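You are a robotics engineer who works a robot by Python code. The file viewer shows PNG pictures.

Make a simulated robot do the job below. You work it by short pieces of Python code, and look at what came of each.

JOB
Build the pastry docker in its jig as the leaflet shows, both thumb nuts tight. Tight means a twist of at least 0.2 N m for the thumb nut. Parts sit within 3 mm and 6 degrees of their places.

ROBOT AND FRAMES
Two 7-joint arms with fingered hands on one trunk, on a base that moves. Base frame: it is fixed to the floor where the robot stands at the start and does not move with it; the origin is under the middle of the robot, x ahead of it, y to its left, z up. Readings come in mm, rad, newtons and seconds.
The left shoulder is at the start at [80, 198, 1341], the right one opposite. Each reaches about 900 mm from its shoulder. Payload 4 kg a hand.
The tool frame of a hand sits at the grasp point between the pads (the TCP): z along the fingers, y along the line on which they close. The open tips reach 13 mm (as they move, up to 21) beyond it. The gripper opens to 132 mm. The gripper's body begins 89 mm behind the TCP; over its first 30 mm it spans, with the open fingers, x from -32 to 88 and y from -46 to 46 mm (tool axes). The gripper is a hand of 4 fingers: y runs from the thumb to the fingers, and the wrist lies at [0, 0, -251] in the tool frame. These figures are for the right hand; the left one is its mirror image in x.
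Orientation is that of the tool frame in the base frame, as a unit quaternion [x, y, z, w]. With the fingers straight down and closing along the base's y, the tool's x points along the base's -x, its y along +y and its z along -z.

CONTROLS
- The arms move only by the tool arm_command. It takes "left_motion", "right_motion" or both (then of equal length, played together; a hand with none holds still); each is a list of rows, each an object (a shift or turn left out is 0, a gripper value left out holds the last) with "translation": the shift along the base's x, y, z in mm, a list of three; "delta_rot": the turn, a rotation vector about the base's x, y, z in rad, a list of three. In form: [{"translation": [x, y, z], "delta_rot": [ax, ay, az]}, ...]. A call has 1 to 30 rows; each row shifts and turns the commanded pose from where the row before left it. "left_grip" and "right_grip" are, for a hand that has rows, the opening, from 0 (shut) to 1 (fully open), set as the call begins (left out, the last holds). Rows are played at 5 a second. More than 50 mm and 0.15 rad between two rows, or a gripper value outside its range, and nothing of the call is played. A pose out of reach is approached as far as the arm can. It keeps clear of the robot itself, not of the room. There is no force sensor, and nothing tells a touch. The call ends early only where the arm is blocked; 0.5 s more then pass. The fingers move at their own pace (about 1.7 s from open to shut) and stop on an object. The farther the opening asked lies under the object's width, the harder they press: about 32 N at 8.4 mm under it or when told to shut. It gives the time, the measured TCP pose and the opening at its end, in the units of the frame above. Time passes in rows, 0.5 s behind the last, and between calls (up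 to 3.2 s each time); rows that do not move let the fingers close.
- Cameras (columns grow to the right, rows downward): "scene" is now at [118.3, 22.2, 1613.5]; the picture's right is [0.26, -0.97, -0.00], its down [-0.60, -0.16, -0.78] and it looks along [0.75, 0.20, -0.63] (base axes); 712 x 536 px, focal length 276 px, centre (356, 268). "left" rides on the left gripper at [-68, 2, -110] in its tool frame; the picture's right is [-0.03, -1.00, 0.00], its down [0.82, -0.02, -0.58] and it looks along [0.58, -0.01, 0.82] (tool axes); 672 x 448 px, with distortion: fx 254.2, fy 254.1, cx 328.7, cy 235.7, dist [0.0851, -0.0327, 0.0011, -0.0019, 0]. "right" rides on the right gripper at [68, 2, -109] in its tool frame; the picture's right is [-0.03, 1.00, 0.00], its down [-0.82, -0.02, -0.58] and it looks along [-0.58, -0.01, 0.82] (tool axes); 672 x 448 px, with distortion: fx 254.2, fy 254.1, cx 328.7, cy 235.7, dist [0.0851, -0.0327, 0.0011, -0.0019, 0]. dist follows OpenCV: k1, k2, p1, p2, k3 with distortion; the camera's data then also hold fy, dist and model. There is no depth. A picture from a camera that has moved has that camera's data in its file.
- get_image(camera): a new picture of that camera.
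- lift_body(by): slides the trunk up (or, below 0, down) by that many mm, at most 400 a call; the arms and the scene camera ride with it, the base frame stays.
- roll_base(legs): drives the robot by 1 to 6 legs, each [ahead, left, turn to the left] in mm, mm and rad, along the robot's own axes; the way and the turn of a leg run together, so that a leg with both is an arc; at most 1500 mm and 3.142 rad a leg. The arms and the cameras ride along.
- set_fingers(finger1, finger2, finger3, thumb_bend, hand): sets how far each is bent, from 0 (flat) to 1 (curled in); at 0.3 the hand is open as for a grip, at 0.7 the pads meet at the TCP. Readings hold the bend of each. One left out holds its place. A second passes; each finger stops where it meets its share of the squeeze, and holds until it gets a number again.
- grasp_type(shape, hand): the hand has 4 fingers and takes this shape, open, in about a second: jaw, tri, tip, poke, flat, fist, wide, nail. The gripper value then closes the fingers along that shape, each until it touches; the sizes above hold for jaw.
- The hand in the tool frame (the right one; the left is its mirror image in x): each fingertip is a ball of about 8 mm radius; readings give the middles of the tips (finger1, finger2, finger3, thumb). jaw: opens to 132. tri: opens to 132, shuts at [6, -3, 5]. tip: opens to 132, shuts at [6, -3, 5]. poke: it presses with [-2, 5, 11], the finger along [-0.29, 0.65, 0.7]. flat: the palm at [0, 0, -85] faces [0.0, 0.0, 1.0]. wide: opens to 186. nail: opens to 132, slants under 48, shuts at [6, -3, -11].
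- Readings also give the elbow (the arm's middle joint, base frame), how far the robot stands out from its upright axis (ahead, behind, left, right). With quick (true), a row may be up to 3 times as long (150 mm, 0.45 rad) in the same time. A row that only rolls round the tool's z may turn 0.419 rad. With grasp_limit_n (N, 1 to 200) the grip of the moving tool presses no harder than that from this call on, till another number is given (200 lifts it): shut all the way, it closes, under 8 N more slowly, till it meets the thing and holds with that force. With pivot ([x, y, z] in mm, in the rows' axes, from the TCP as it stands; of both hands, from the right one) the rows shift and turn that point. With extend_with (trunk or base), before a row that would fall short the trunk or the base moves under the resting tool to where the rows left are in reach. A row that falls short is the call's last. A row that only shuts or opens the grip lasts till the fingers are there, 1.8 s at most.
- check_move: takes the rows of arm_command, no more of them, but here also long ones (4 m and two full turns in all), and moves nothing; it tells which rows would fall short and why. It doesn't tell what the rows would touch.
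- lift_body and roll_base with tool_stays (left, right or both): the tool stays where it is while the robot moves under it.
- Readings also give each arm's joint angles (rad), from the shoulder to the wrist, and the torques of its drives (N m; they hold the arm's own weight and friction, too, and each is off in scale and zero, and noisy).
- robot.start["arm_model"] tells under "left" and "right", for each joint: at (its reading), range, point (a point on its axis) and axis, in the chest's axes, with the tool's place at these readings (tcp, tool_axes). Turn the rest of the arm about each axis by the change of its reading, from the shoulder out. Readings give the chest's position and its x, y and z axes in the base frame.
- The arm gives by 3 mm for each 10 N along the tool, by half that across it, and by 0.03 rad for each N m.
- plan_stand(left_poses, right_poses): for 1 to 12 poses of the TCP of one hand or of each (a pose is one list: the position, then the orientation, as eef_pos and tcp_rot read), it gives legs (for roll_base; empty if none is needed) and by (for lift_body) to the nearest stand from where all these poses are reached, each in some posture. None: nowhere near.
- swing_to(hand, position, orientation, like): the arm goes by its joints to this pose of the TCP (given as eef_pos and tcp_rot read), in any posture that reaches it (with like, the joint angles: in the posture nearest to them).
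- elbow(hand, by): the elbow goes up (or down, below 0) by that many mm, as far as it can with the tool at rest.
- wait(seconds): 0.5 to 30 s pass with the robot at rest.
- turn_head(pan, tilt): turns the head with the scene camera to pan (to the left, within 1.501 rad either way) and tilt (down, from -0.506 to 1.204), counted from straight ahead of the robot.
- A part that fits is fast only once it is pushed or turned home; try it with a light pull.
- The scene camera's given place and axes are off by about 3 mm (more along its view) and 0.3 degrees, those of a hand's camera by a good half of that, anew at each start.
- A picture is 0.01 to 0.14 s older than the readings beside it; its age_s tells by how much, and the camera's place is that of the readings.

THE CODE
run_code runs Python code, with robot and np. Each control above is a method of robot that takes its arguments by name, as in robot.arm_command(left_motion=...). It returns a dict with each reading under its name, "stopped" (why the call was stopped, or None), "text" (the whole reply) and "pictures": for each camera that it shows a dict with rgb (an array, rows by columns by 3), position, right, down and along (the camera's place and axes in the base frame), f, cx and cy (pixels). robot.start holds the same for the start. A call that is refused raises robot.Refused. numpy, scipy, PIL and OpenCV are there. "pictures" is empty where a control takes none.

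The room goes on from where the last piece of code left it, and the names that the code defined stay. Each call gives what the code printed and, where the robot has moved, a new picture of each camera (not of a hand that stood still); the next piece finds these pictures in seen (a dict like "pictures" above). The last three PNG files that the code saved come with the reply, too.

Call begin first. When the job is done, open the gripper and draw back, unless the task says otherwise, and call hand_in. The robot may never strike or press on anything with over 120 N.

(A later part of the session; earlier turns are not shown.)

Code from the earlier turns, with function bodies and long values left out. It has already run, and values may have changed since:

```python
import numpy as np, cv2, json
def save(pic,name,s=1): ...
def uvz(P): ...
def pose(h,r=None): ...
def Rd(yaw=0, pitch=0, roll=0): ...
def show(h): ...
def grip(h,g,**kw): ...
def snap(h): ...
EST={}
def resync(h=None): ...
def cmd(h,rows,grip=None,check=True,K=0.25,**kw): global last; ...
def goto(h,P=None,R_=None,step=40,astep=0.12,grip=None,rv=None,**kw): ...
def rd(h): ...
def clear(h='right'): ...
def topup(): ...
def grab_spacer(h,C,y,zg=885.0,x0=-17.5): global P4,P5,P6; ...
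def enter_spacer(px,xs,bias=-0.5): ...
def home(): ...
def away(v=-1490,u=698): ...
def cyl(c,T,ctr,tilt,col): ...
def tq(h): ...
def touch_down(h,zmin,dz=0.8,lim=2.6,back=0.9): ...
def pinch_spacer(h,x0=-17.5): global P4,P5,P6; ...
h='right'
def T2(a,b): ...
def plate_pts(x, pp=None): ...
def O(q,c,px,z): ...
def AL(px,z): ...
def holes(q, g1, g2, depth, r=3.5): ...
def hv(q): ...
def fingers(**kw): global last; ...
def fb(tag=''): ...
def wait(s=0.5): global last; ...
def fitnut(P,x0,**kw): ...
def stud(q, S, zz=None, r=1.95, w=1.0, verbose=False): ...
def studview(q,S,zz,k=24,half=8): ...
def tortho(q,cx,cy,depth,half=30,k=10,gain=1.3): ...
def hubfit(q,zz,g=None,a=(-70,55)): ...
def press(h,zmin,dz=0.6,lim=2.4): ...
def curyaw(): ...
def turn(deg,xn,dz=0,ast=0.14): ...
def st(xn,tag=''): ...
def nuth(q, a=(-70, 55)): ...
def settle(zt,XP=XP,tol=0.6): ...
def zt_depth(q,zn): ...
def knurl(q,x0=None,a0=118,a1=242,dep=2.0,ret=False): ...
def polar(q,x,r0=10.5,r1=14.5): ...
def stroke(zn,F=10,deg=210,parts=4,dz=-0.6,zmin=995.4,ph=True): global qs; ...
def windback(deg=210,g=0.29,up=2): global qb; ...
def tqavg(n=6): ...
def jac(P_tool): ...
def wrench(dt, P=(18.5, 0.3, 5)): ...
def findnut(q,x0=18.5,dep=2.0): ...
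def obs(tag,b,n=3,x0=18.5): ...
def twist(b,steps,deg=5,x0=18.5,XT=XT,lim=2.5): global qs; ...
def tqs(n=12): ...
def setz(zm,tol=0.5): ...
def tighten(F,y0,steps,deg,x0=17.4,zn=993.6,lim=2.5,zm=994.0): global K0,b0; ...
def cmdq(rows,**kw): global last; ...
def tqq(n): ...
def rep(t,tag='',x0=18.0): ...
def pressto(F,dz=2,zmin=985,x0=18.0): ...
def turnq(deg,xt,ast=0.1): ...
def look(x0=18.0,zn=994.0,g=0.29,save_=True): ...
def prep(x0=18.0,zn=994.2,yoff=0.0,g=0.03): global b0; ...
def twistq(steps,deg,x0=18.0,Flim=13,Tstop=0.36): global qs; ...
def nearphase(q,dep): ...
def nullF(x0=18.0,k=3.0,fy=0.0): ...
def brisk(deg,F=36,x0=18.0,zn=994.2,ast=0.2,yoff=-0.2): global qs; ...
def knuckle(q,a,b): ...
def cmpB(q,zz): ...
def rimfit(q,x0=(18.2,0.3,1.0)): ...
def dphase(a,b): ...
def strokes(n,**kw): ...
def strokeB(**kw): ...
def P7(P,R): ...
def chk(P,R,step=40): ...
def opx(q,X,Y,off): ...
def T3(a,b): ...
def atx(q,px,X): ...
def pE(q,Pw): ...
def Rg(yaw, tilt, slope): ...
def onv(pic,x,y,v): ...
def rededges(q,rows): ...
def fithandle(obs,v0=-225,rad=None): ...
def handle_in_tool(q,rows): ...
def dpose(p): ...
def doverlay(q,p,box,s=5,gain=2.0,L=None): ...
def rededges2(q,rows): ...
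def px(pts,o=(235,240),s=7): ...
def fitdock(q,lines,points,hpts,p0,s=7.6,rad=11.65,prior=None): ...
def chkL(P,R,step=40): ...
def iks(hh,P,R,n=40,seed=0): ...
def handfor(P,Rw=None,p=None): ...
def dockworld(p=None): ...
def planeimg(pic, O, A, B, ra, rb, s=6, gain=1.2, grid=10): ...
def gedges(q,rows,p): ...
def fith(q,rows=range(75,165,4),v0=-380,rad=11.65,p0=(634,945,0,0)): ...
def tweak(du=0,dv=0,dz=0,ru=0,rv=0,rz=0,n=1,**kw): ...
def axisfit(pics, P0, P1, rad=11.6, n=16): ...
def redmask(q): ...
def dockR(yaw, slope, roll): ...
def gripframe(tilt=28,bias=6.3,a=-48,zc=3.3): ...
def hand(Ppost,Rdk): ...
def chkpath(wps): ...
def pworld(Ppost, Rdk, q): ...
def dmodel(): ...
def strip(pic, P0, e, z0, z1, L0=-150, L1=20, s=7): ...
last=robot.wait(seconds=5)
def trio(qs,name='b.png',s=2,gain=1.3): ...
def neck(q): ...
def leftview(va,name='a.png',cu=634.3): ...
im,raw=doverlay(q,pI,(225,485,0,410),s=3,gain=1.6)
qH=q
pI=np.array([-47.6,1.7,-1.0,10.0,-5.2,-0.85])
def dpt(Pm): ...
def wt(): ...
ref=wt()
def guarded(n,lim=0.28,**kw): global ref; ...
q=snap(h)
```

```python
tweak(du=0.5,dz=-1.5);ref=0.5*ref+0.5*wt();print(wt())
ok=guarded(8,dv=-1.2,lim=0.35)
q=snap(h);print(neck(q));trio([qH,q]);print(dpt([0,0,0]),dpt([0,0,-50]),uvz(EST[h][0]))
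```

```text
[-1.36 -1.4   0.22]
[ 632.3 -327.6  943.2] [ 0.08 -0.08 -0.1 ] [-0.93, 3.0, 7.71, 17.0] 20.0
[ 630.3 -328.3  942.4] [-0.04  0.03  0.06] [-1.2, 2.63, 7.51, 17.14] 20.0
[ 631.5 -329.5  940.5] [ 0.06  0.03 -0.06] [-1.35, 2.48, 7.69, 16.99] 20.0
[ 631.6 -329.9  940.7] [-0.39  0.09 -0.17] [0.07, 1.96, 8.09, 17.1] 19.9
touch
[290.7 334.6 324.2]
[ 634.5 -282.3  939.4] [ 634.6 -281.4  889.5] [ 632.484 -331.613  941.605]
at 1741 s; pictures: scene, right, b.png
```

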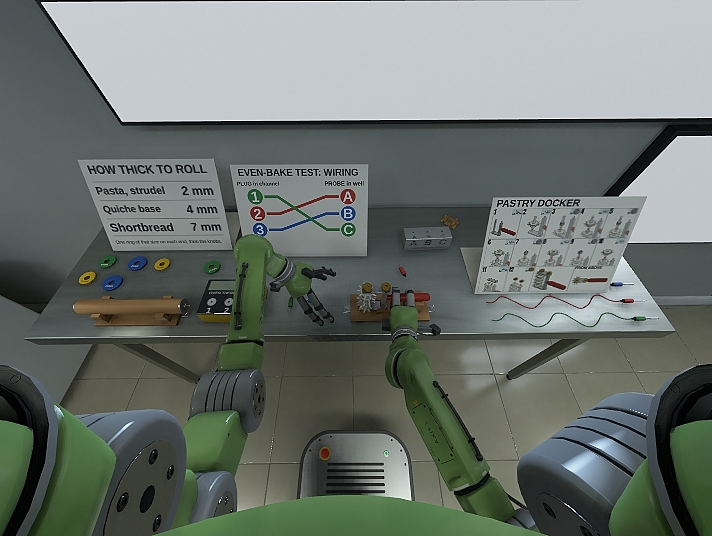

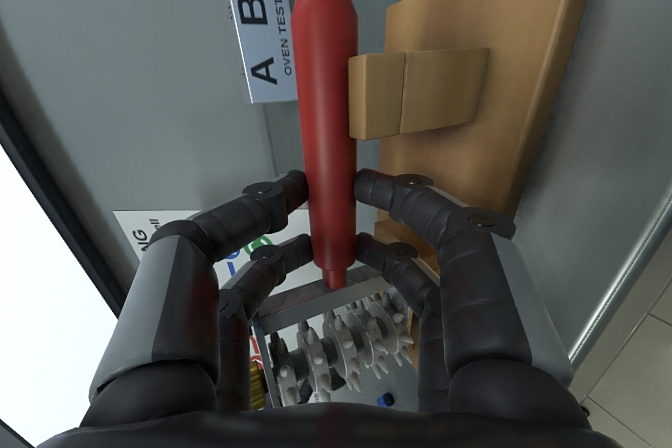

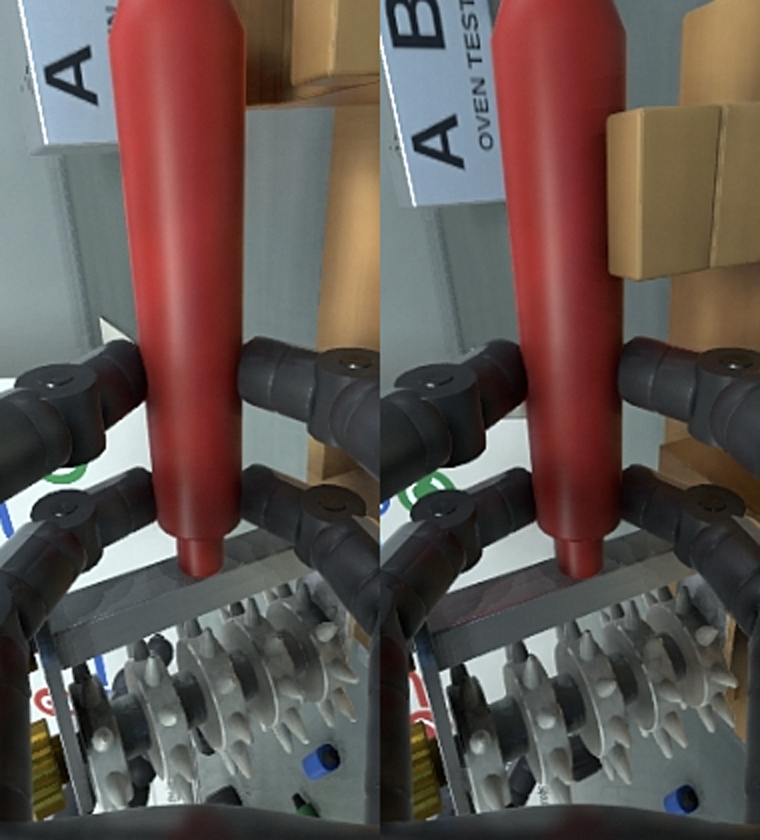

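```python
tweak(dv=0.6);print(wt());ref=0.5*ref+0.5*wt()
ok=guarded(8,dz=-1.2,lim=0.4)
q=snap(h);print(neck(q));trio([qH,q]);print(dpt([0,0,0]),dpt([0,0,-50]),uvz(EST[h][0]))
qL=leftview(-233)
```

```text
[-1.76 -1.2   0.09]
[ 632.7 -332.   940. ] [-0.01  0.    0.03] [-1.21, 2.88, 6.77, 16.67] 20.0
[ 632.5 -332.2  939.5] [-0.13  0.22 -0.1 ] [-0.86, 2.26, 6.52, 15.46] 20.0
[ 632. -331.  938.] [-0.09  0.11  0.08] [-1.18, 3.29, 7.1, 15.85] 20.0
[ 631.7 -331.3  937.7] [ 0.05  0.12 -0.12] [-0.19, 2.36, 6.42, 15.96] 20.0
[ 633.  -330.2  935. ] [-0.15  0.13 -0.1 ] [-0.94, 2.32, 6.54, 15.76] 20.0
[ 633.  -330.2  935. ] [-0.03  0.13 -0.08] [0.16, 2.13, 6.48, 15.67] 20.0
[ 633.4 -330.3  934.5] [ 0.19  0.51 -0.05] [0.65, 1.57, 5.76, 14.01] 19.9
touch
[290.8 334.2 316. ]
[ 636.4 -282.8  933.4] [ 636.6 -281.6  883.4] [ 632.484 -331.013  933.205]
at 1745 s; pictures: scene, right, b.png, a.png
```

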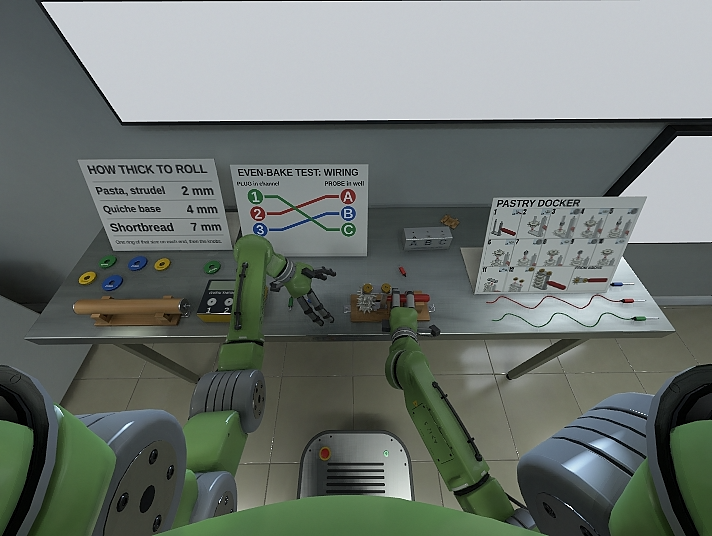

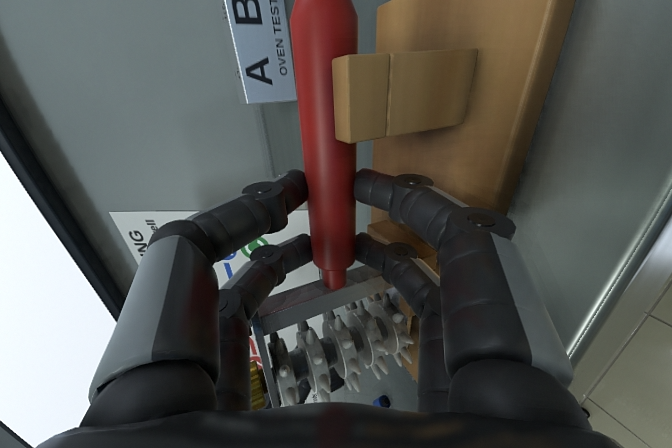

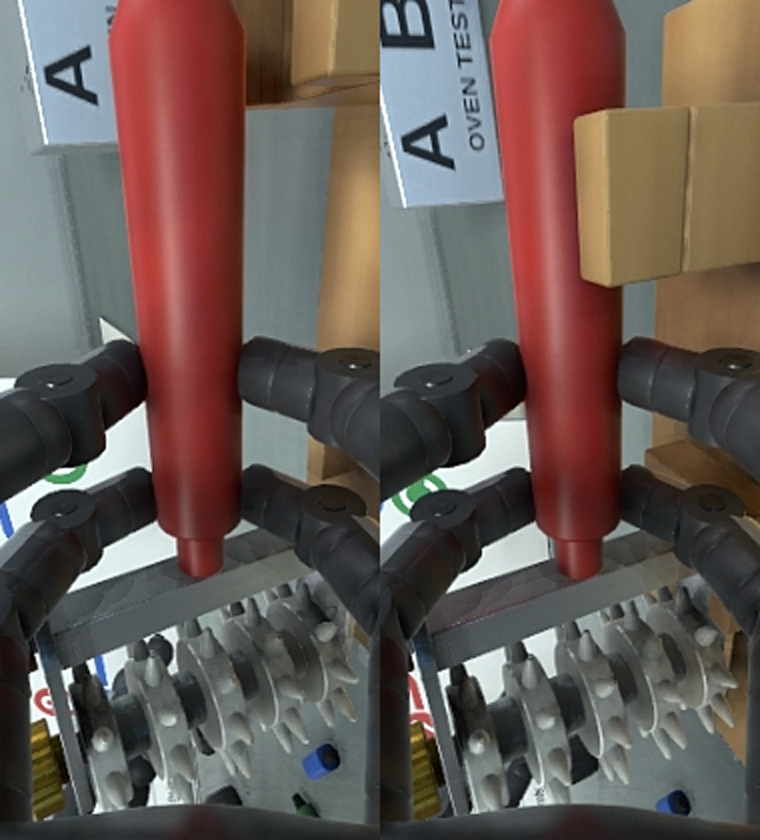

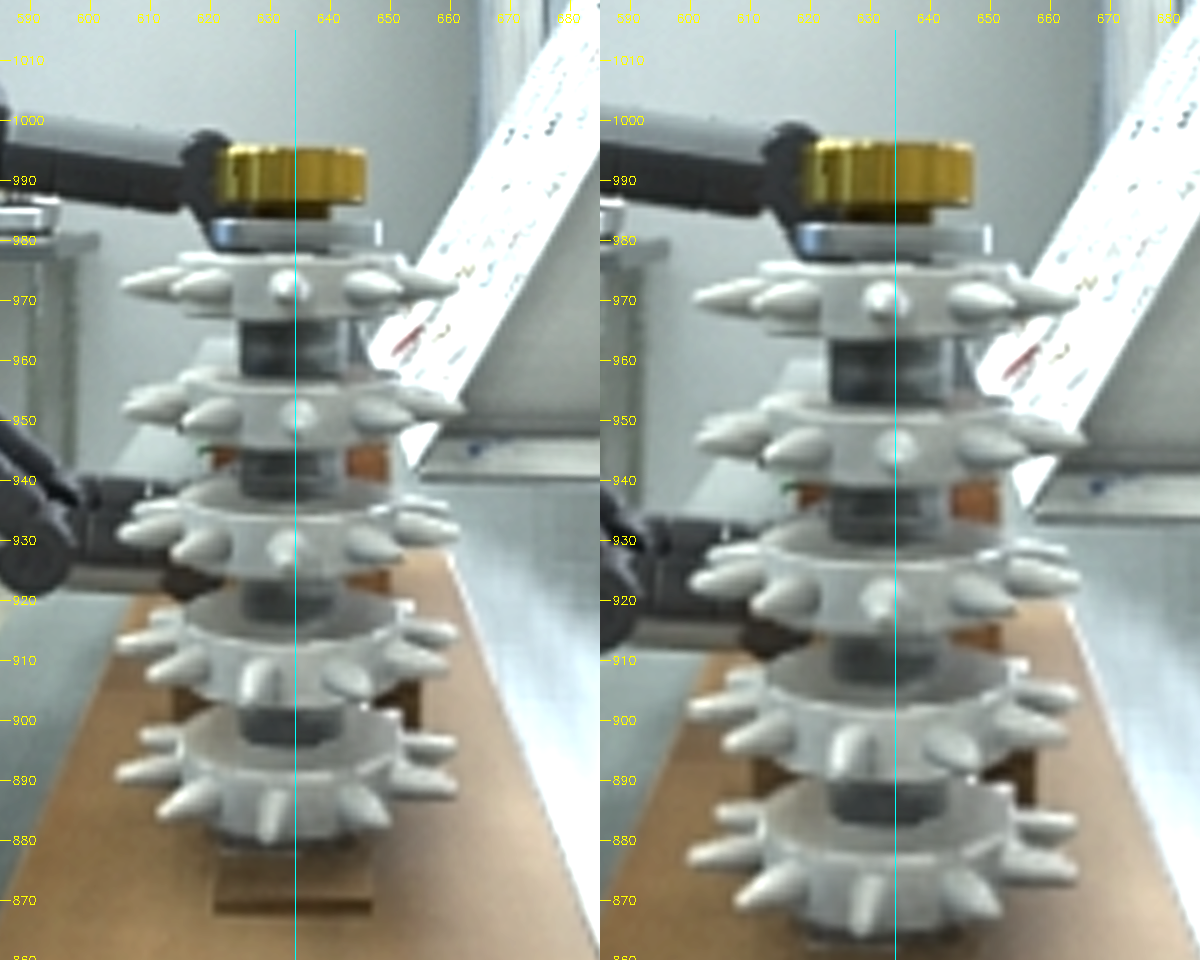

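```python
tweak(ru=-0.6,dz=-0.5);rd(h)
tweak(ru=-0.4,dz=-0.3);rd(h)
qL=leftview(-233,'c.png')
cmd(h,[{"translation":[0,0,0]}]*3,0.0,check=False,K=0,grasp_limit_n=8);rd(h)
q=snap(h);print(neck(q));trio([qH,q])
qL=leftview(-233)
```

```text
meas [ 631.8 -330.   934.3] aim [ 632.5 -331.   932.7] tq [-0.27, 1.32, 5.15, 13.0, -1.33, -0.27, 0.07] w 19.9 tips [15.8, 3.5, 17.3, 4.7, -14.7, 3.8, -15.8, 4.5]
meas [ 631.7 -330.   934.3] aim [ 632.5 -331.   932.4] tq [-0.71, 1.34, 5.47, 13.3, -1.32, -0.49, 0.09] w 19.9 tips [15.8, 3.5, 17.3, 4.7, -14.7, 3.8, -15.8, 4.5]
meas [ 631.5 -329.7  933.2] aim [ 632.5 -331.   932.4] tq [-0.29, 1.32, 5.95, 14.11, -1.54, -0.59, 0.05] w 19.6 tips [17.5, 5.2, 18.2, 4.3, -17.2, 4.7, -17.8, 4.7]
[289.2 333.5 313.7]
at 1747 s; pictures: scene, c.png, b.png, a.png
```

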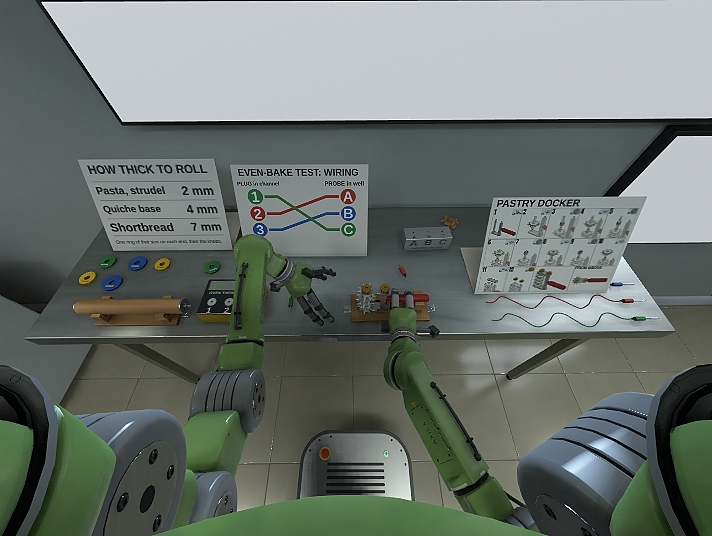

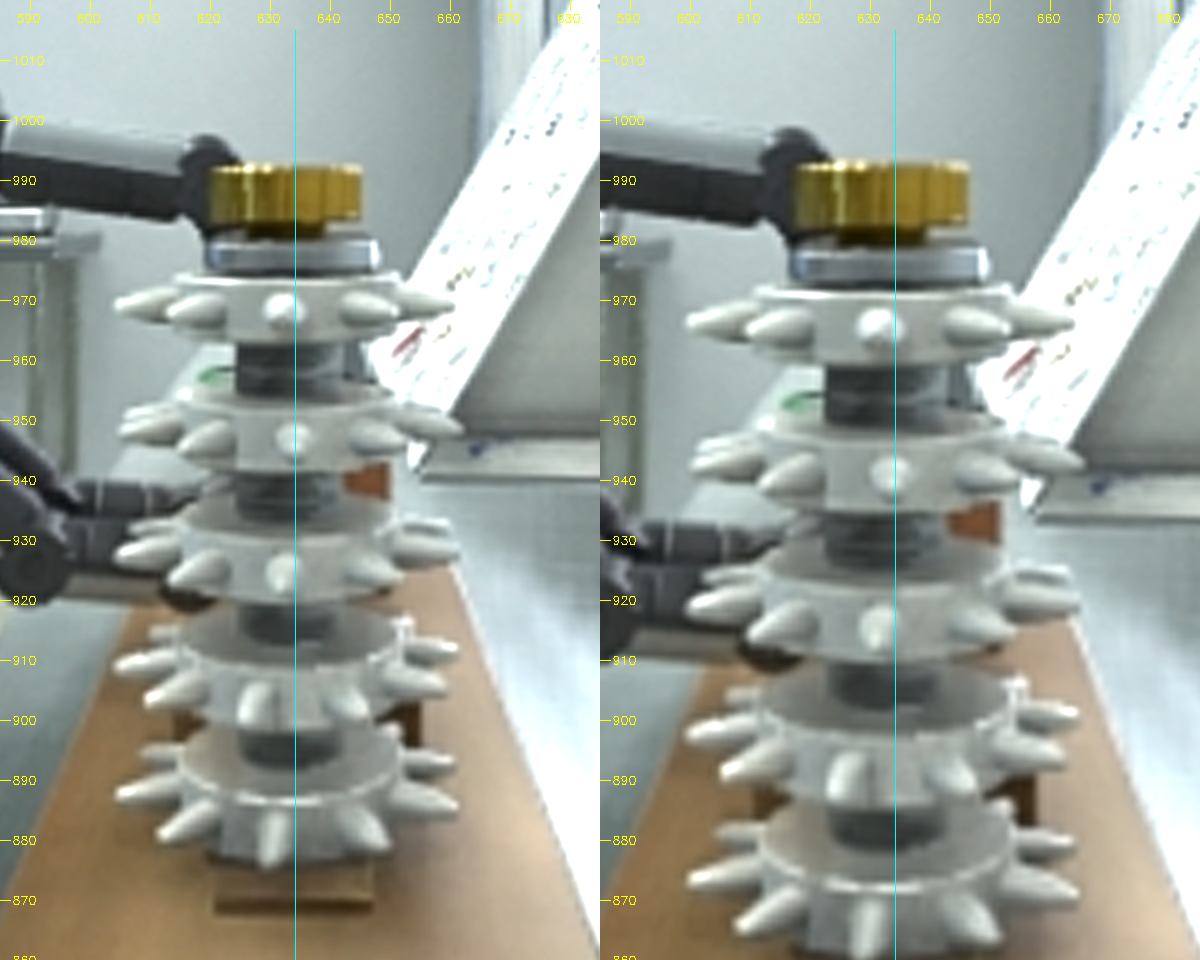

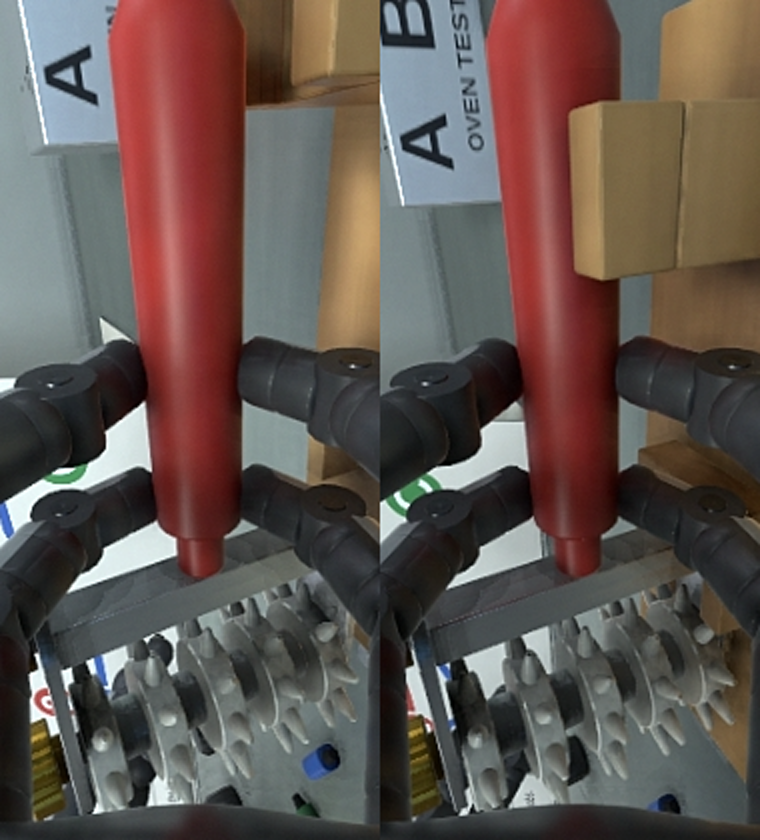

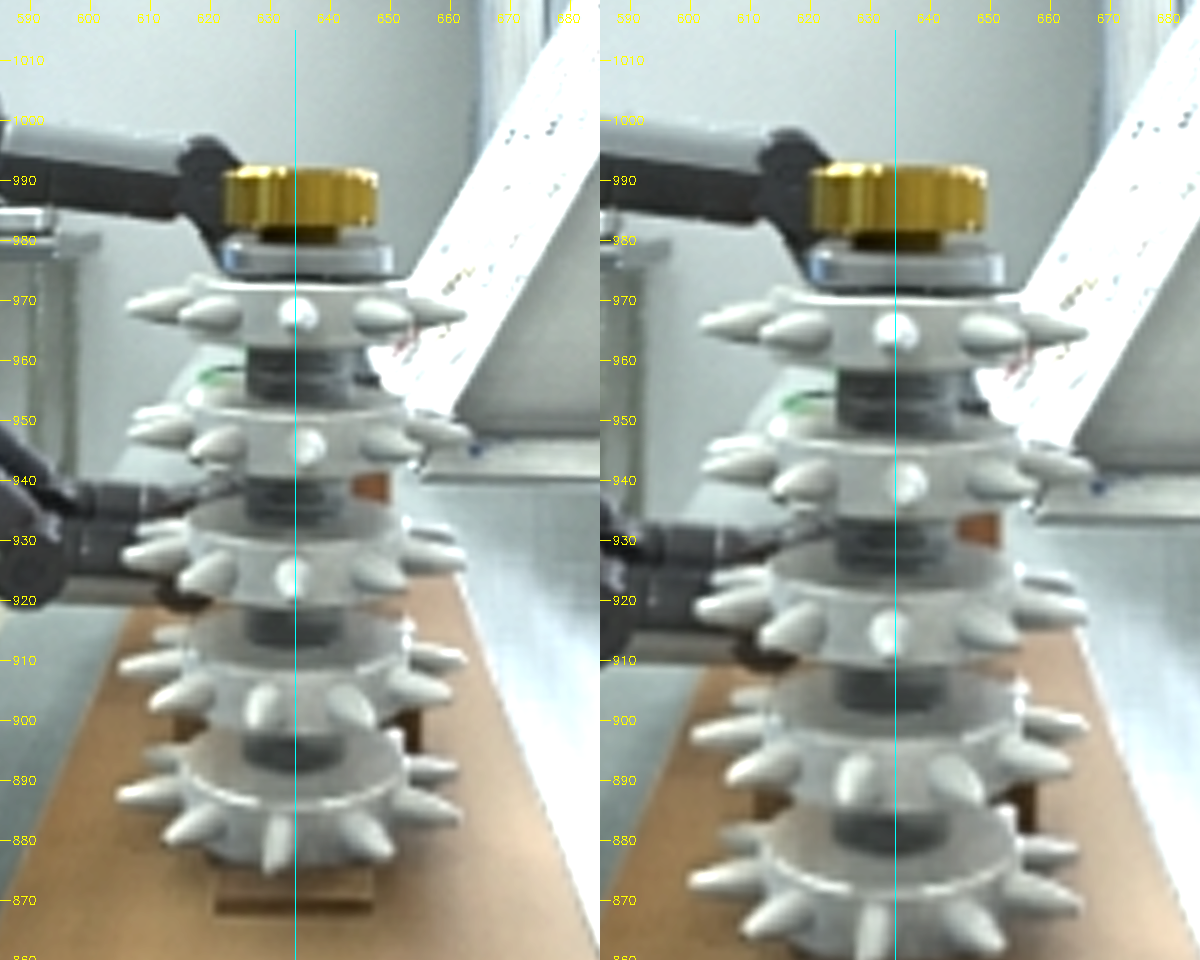

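```python
cmd(h,[{"translation":[0,0,0.4]}]*2,0.225,check=False,K=0);rd(h)
last=robot.wait(seconds=1.0);rd(h)
q=snap(h);trio([qH,q]);qL=leftview(-233)
```

```text
meas [ 631.7 -331.2  934.5] aim [ 632.5 -331.   933.2] tq [-1.23, -0.48, 4.31, 10.02, -0.32, -0.37, -0.25] w 28.2 tips [21.8, 5.7, 21.1, 3.8, -22.2, 5.0, -23.0, 5.6]
meas [ 631.7 -331.2  935. ] aim [ 632.5 -331.   933.2] tq [-1.95, -0.82, 4.41, 9.27, -0.13, -0.27, -0.19] w 28.1 tips [21.8, 5.7, 22.3, 5.5, -22.2, 5.0, -23.0, 5.6]
at 1749 s; pictures: scene, right, b.png, a.png
```

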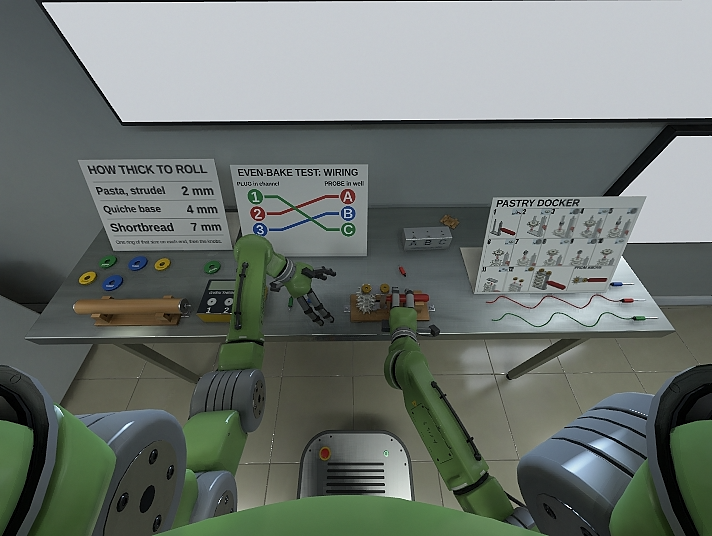

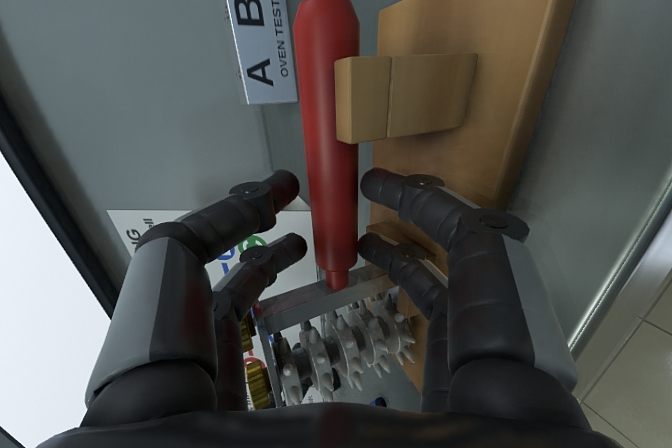

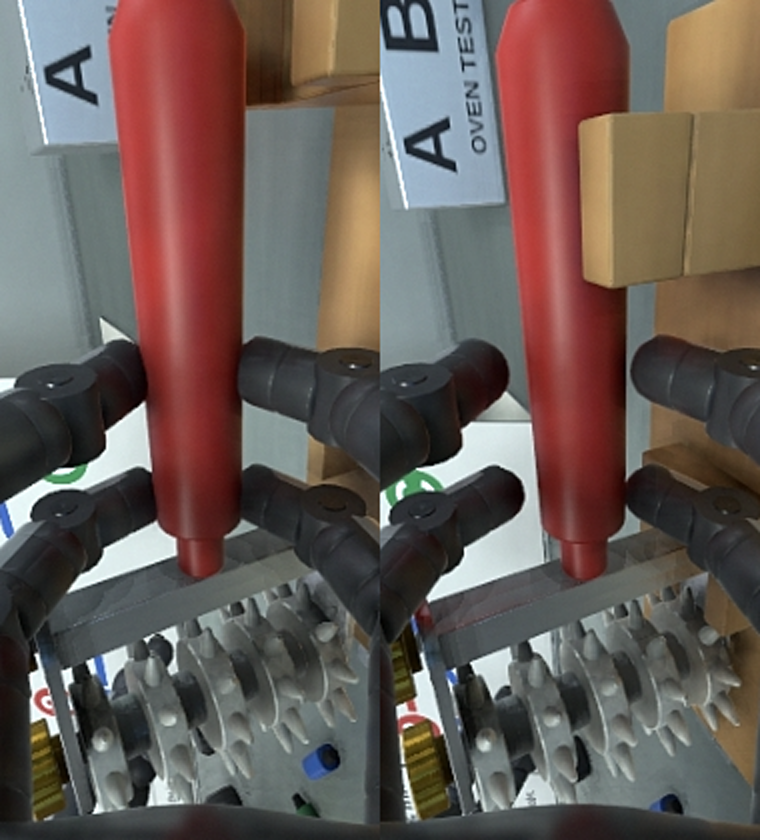

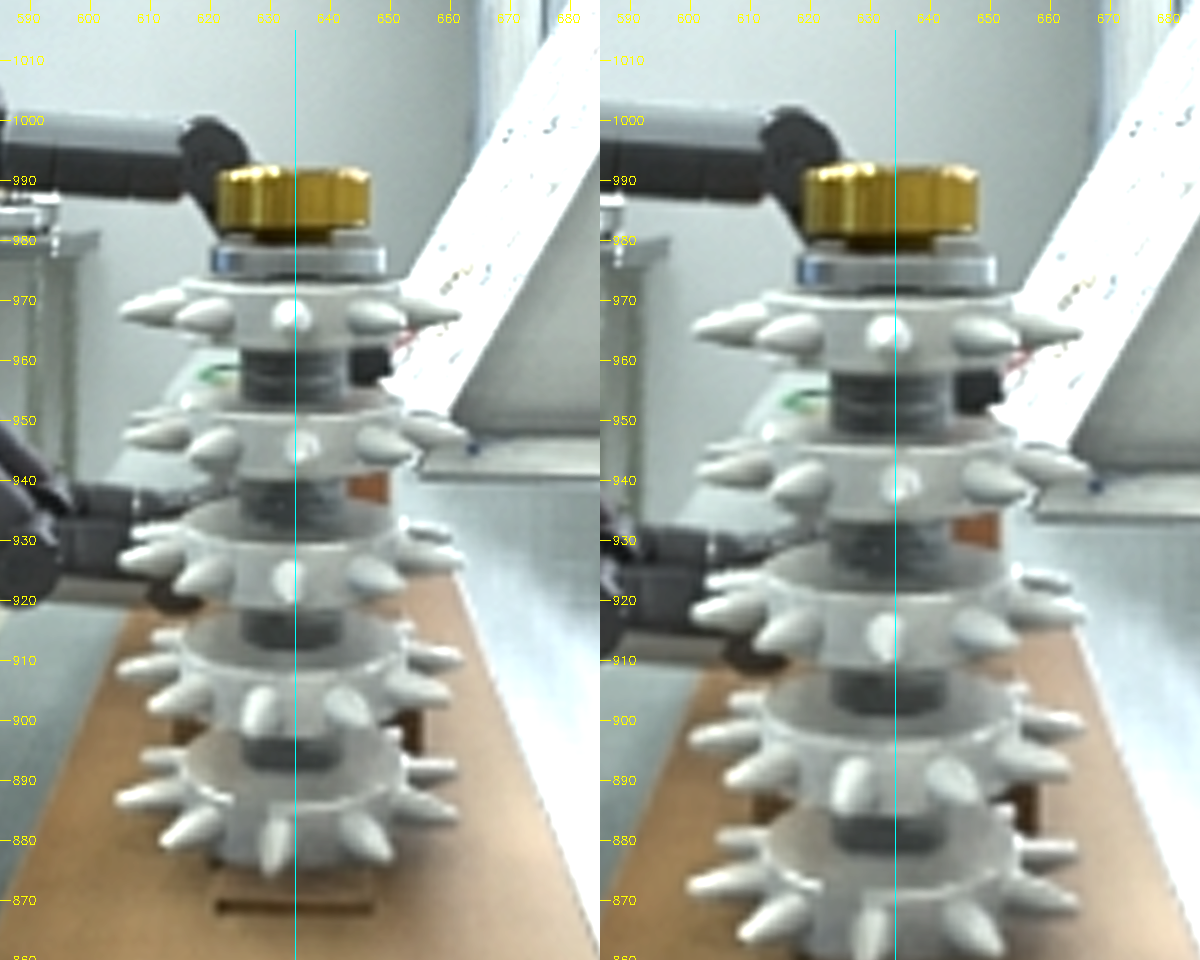

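```python
tweak(du=-3,dz=0.3,n=2);rd(h)
tweak(du=-6,dz=1.5,n=3);rd(h)
q=snap(h)
tweak(du=-16,dz=5,n=4);rd(h)
tweak(du=-30,dz=16,n=3);rd(h)
q2=snap(h);trio([q,q2]);qL=leftview(-233)
```

```text
meas [ 629.2 -332.5  933.6] aim [ 629.5 -331.   933.5] tq [-1.47, 0.2, 4.46, 10.77, -0.52, -0.4, -0.1] w 29.1 tips [21.8, 5.7, 24.5, 5.1, -22.2, 5.0, -23.0, 5.6]
meas [ 623.4 -331.4  935.1] aim [ 623.5 -331.   935. ] tq [-1.54, 1.14, 5.03, 11.69, -0.8, -0.74, -0.1] w 28.4 tips [22.7, 5.3, 23.0, 5.8, -23.4, 5.1, -23.0, 5.6]
meas [ 606.9 -329.6  940.1] aim [ 607.5 -331.   940. ] tq [-1.31, 0.35, 5.28, 11.39, -1.02, -0.61, -0.06] w 28.4 tips [22.7, 5.3, 22.1, 4.5, -23.4, 5.1, -23.0, 5.6]
meas [ 578.5 -331.6  956.9] aim [ 577.5 -331.   956. ] tq [-1.34, -0.55, 4.06, 11.12, -1.15, -0.62, -0.02] w 28.4 tips [22.7, 5.3, 22.1, 4.5, -23.4, 5.1, -23.0, 5.6]
at 1754 s; pictures: scene, right, b.png, a.png
```

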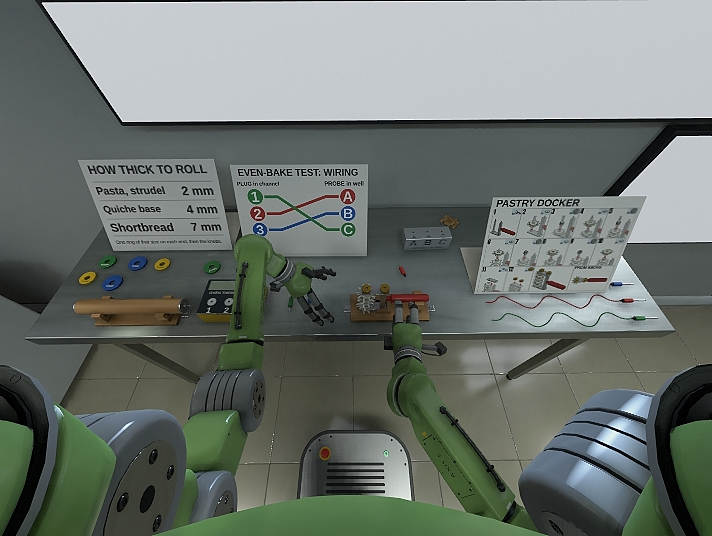

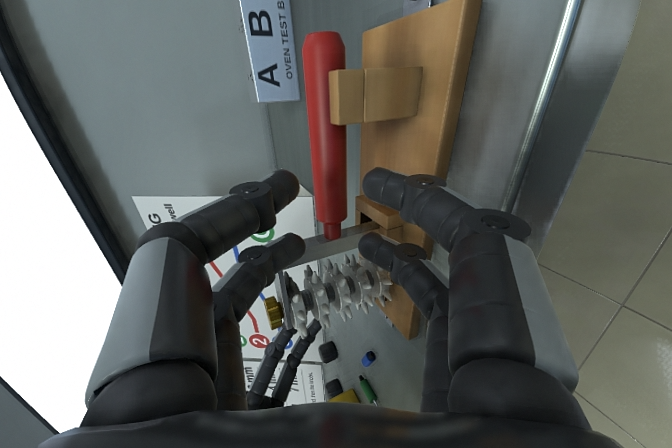

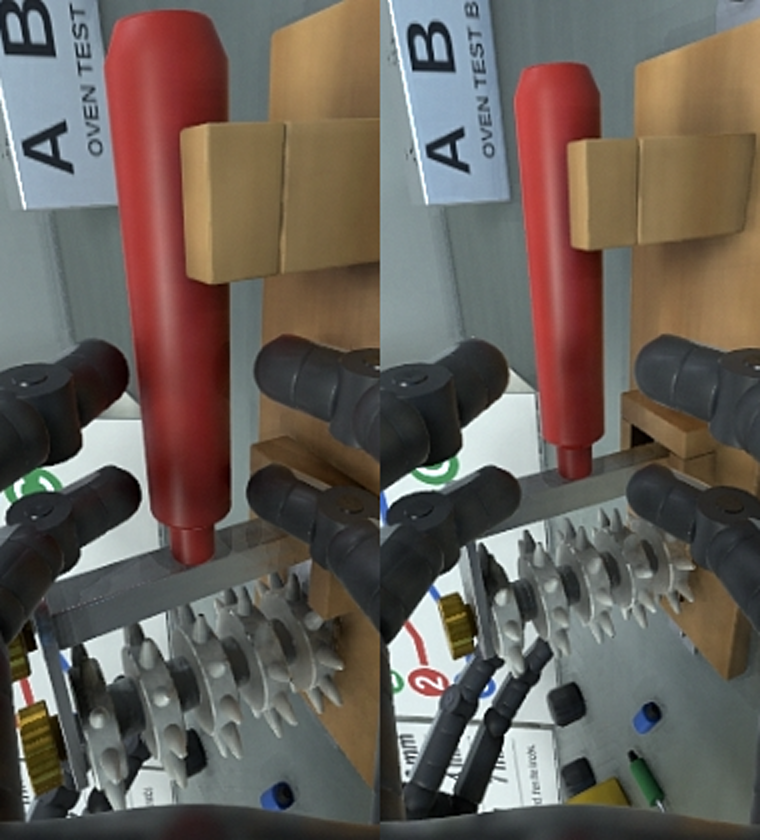

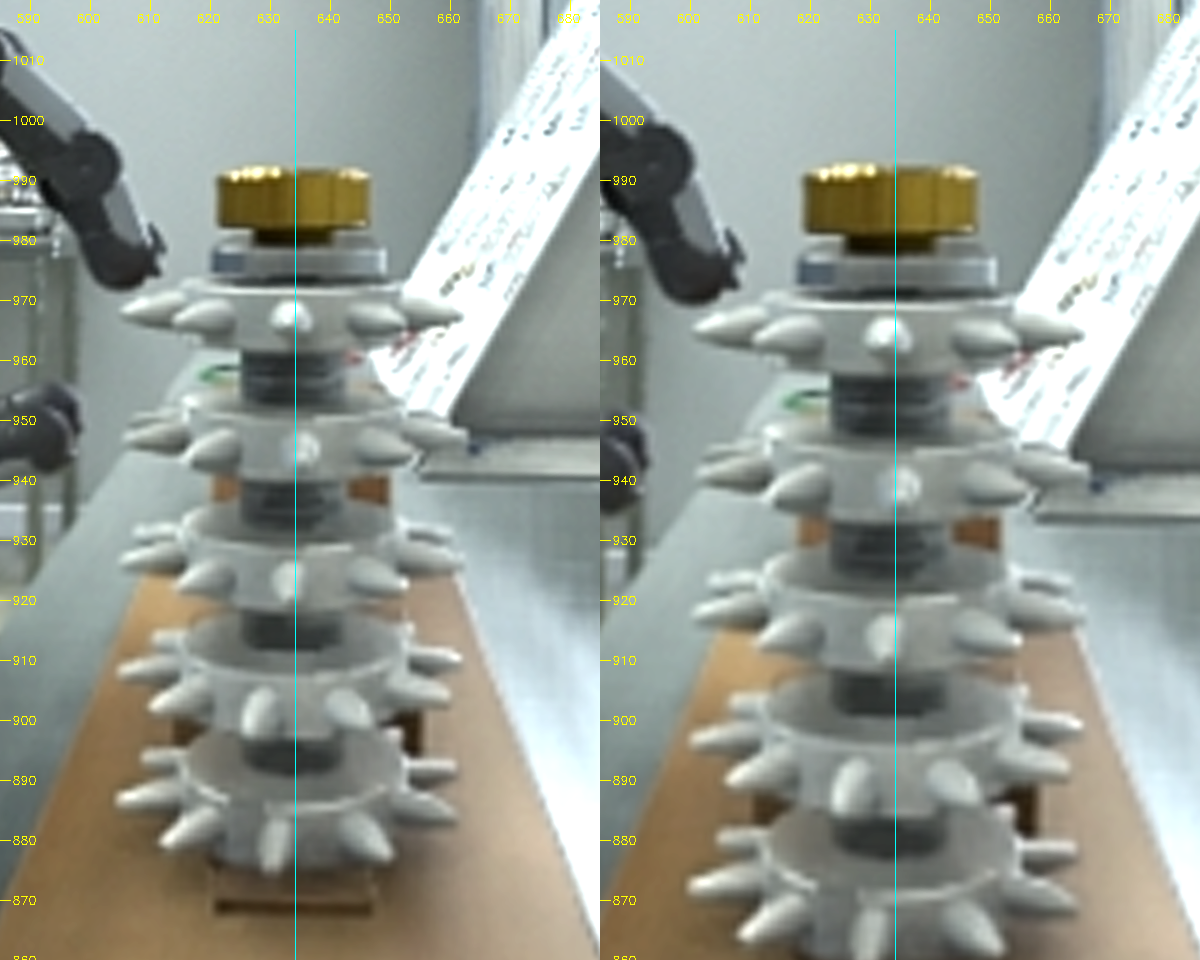

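```python
resync(h)
goto(h,(530,-300,1000),step=20)
last=robot.grasp_type(shape='tri',hand='right');print(last['right_fingertips'])
for g in (0.35,0.25,0.15,0.05):
    grip(h,g);last=robot.wait(seconds=0.5);print(g,last['right_grip_width'],last['right_fingertips'])
q=snap(h);save(q,'b.png',2)
```

```text
[[17.6, 72.0, 5.6], [-18.1, 72.9, 6.0], [-18.3, -73.5, 6.1], [18.4, -74.2, 6.1]]
0.35 46.2 [[17.8, 31.3, 4.1], [-17.4, 30.6, 5.6], [-18.5, -31.2, 4.8], [18.4, -30.8, 5.0]]
0.25 33.5 [[18.1, 24.7, 5.9], [-18.4, 24.6, 5.2], [-18.2, -25.4, 5.2], [17.5, -23.8, 4.6]]
0.15 19.7 [[17.7, 18.1, 4.4], [-18.2, 18.1, 5.9], [-17.5, -18.4, 5.0], [18.9, -18.6, 4.8]]
0.05 6.7 [[17.5, 11.5, 5.2], [-18.1, 10.8, 5.4], [-18.5, -11.1, 4.3], [18.3, -10.8, 5.4]]
at 1764 s; pictures: scene, right, b.png
```

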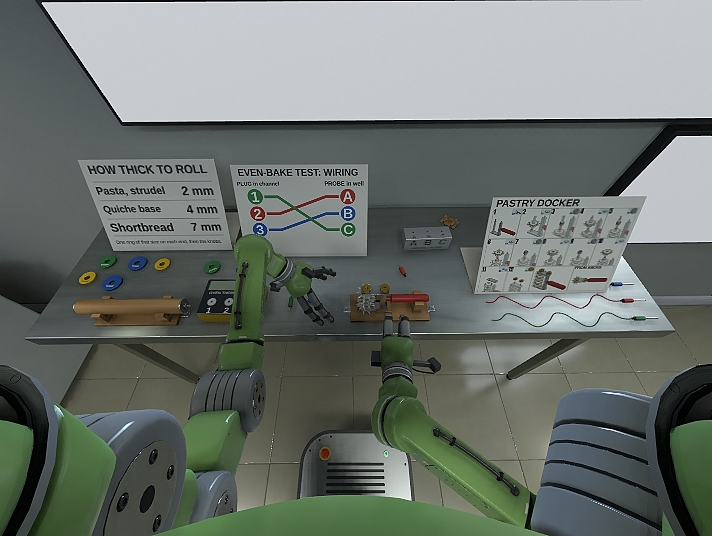

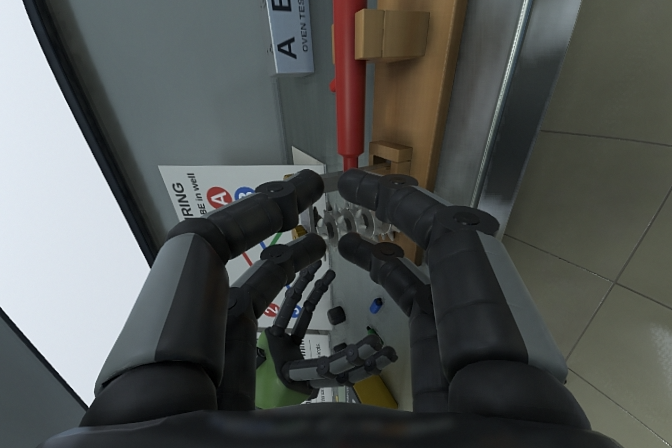

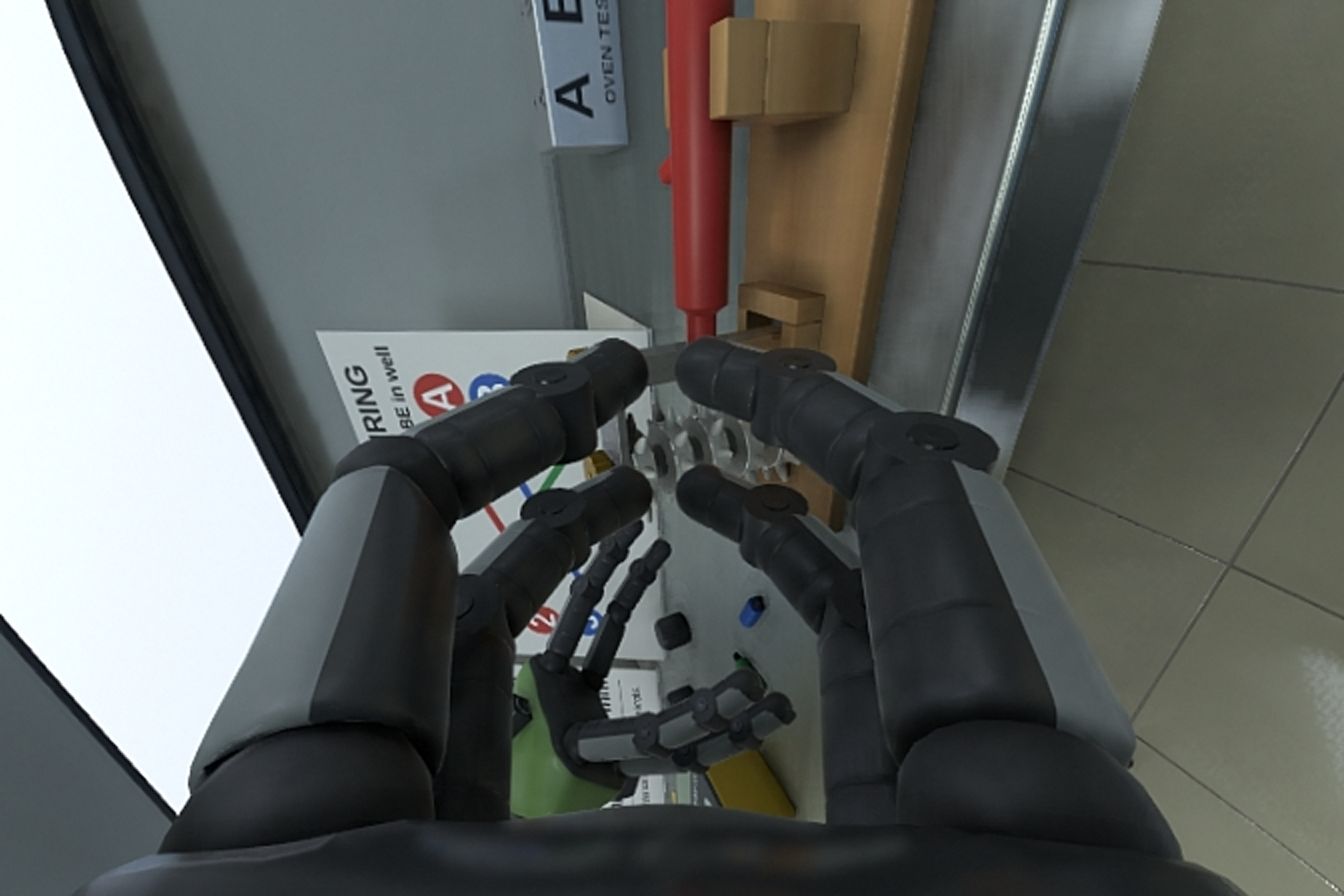

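```python
last=robot.grasp_type(shape='jaw',hand='right');resync()
last=robot.lift_body(by=50,tool_stays='both');last=robot.wait(seconds=0.5);resync();show(h);show('left')
print(chk((530,-258,1000),Rd(0,20)))
goto(h,(520,-258,1000),Rd(0,20),astep=0.1,grip=0.6)
goto(h,(540,-258,962),Rd(0,20),step=12);show(h);clear()
qS=snap(h);save(qS,'b.png',2)
save(planeimg(qS,(635,0,0),(0,-1,0),(0,0,1),(205,315),(955,1010),s=12,gain=1.5),'a.png')
```

```text
right uvz [ 528.8 -298.2 1001.8] yaw 84.4 zax [ 0.903 -0.096 -0.418] grip 131.3 q [-0.977, -0.775, 0.333, 2.019, 1.682, 1.325, 0.948] chest [ 141. -197. 1427.]
left uvz [ 639.8 -120.4  940.8] yaw 89.9 zax [ 0.001 -0.575 -0.818] grip 131.8 q [0.072, -0.176, 0.922, 0.885, 1.295, -2.033, -2.48] chest [ 141. -197. 1427.]
every row is in reach
right fingertips at the last pose, as now bent (base frame): [[531.0, 135.0, 988.0], [559.0, 154.0, 1000.0], [641.0, 32.0, 1001.0], [613.0, 13.0, 988.0]]
right uvz [ 537.9 -257.8  961.2] yaw 0.2 zax [ 0.342 -0.001 -0.94 ] grip 80.1 q [-0.546, -0.396, 0.44, 1.948, 2.258, 2.079, 1.351] chest [ 142. -197. 1427.]
pitch 24.2 leaflet gap 426 panel gap 560 wrist [ 451. -257. 1197.] elbow [ 198. -407. 1105.]
at 1772 s; pictures: scene, right, b.png, a.png
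```

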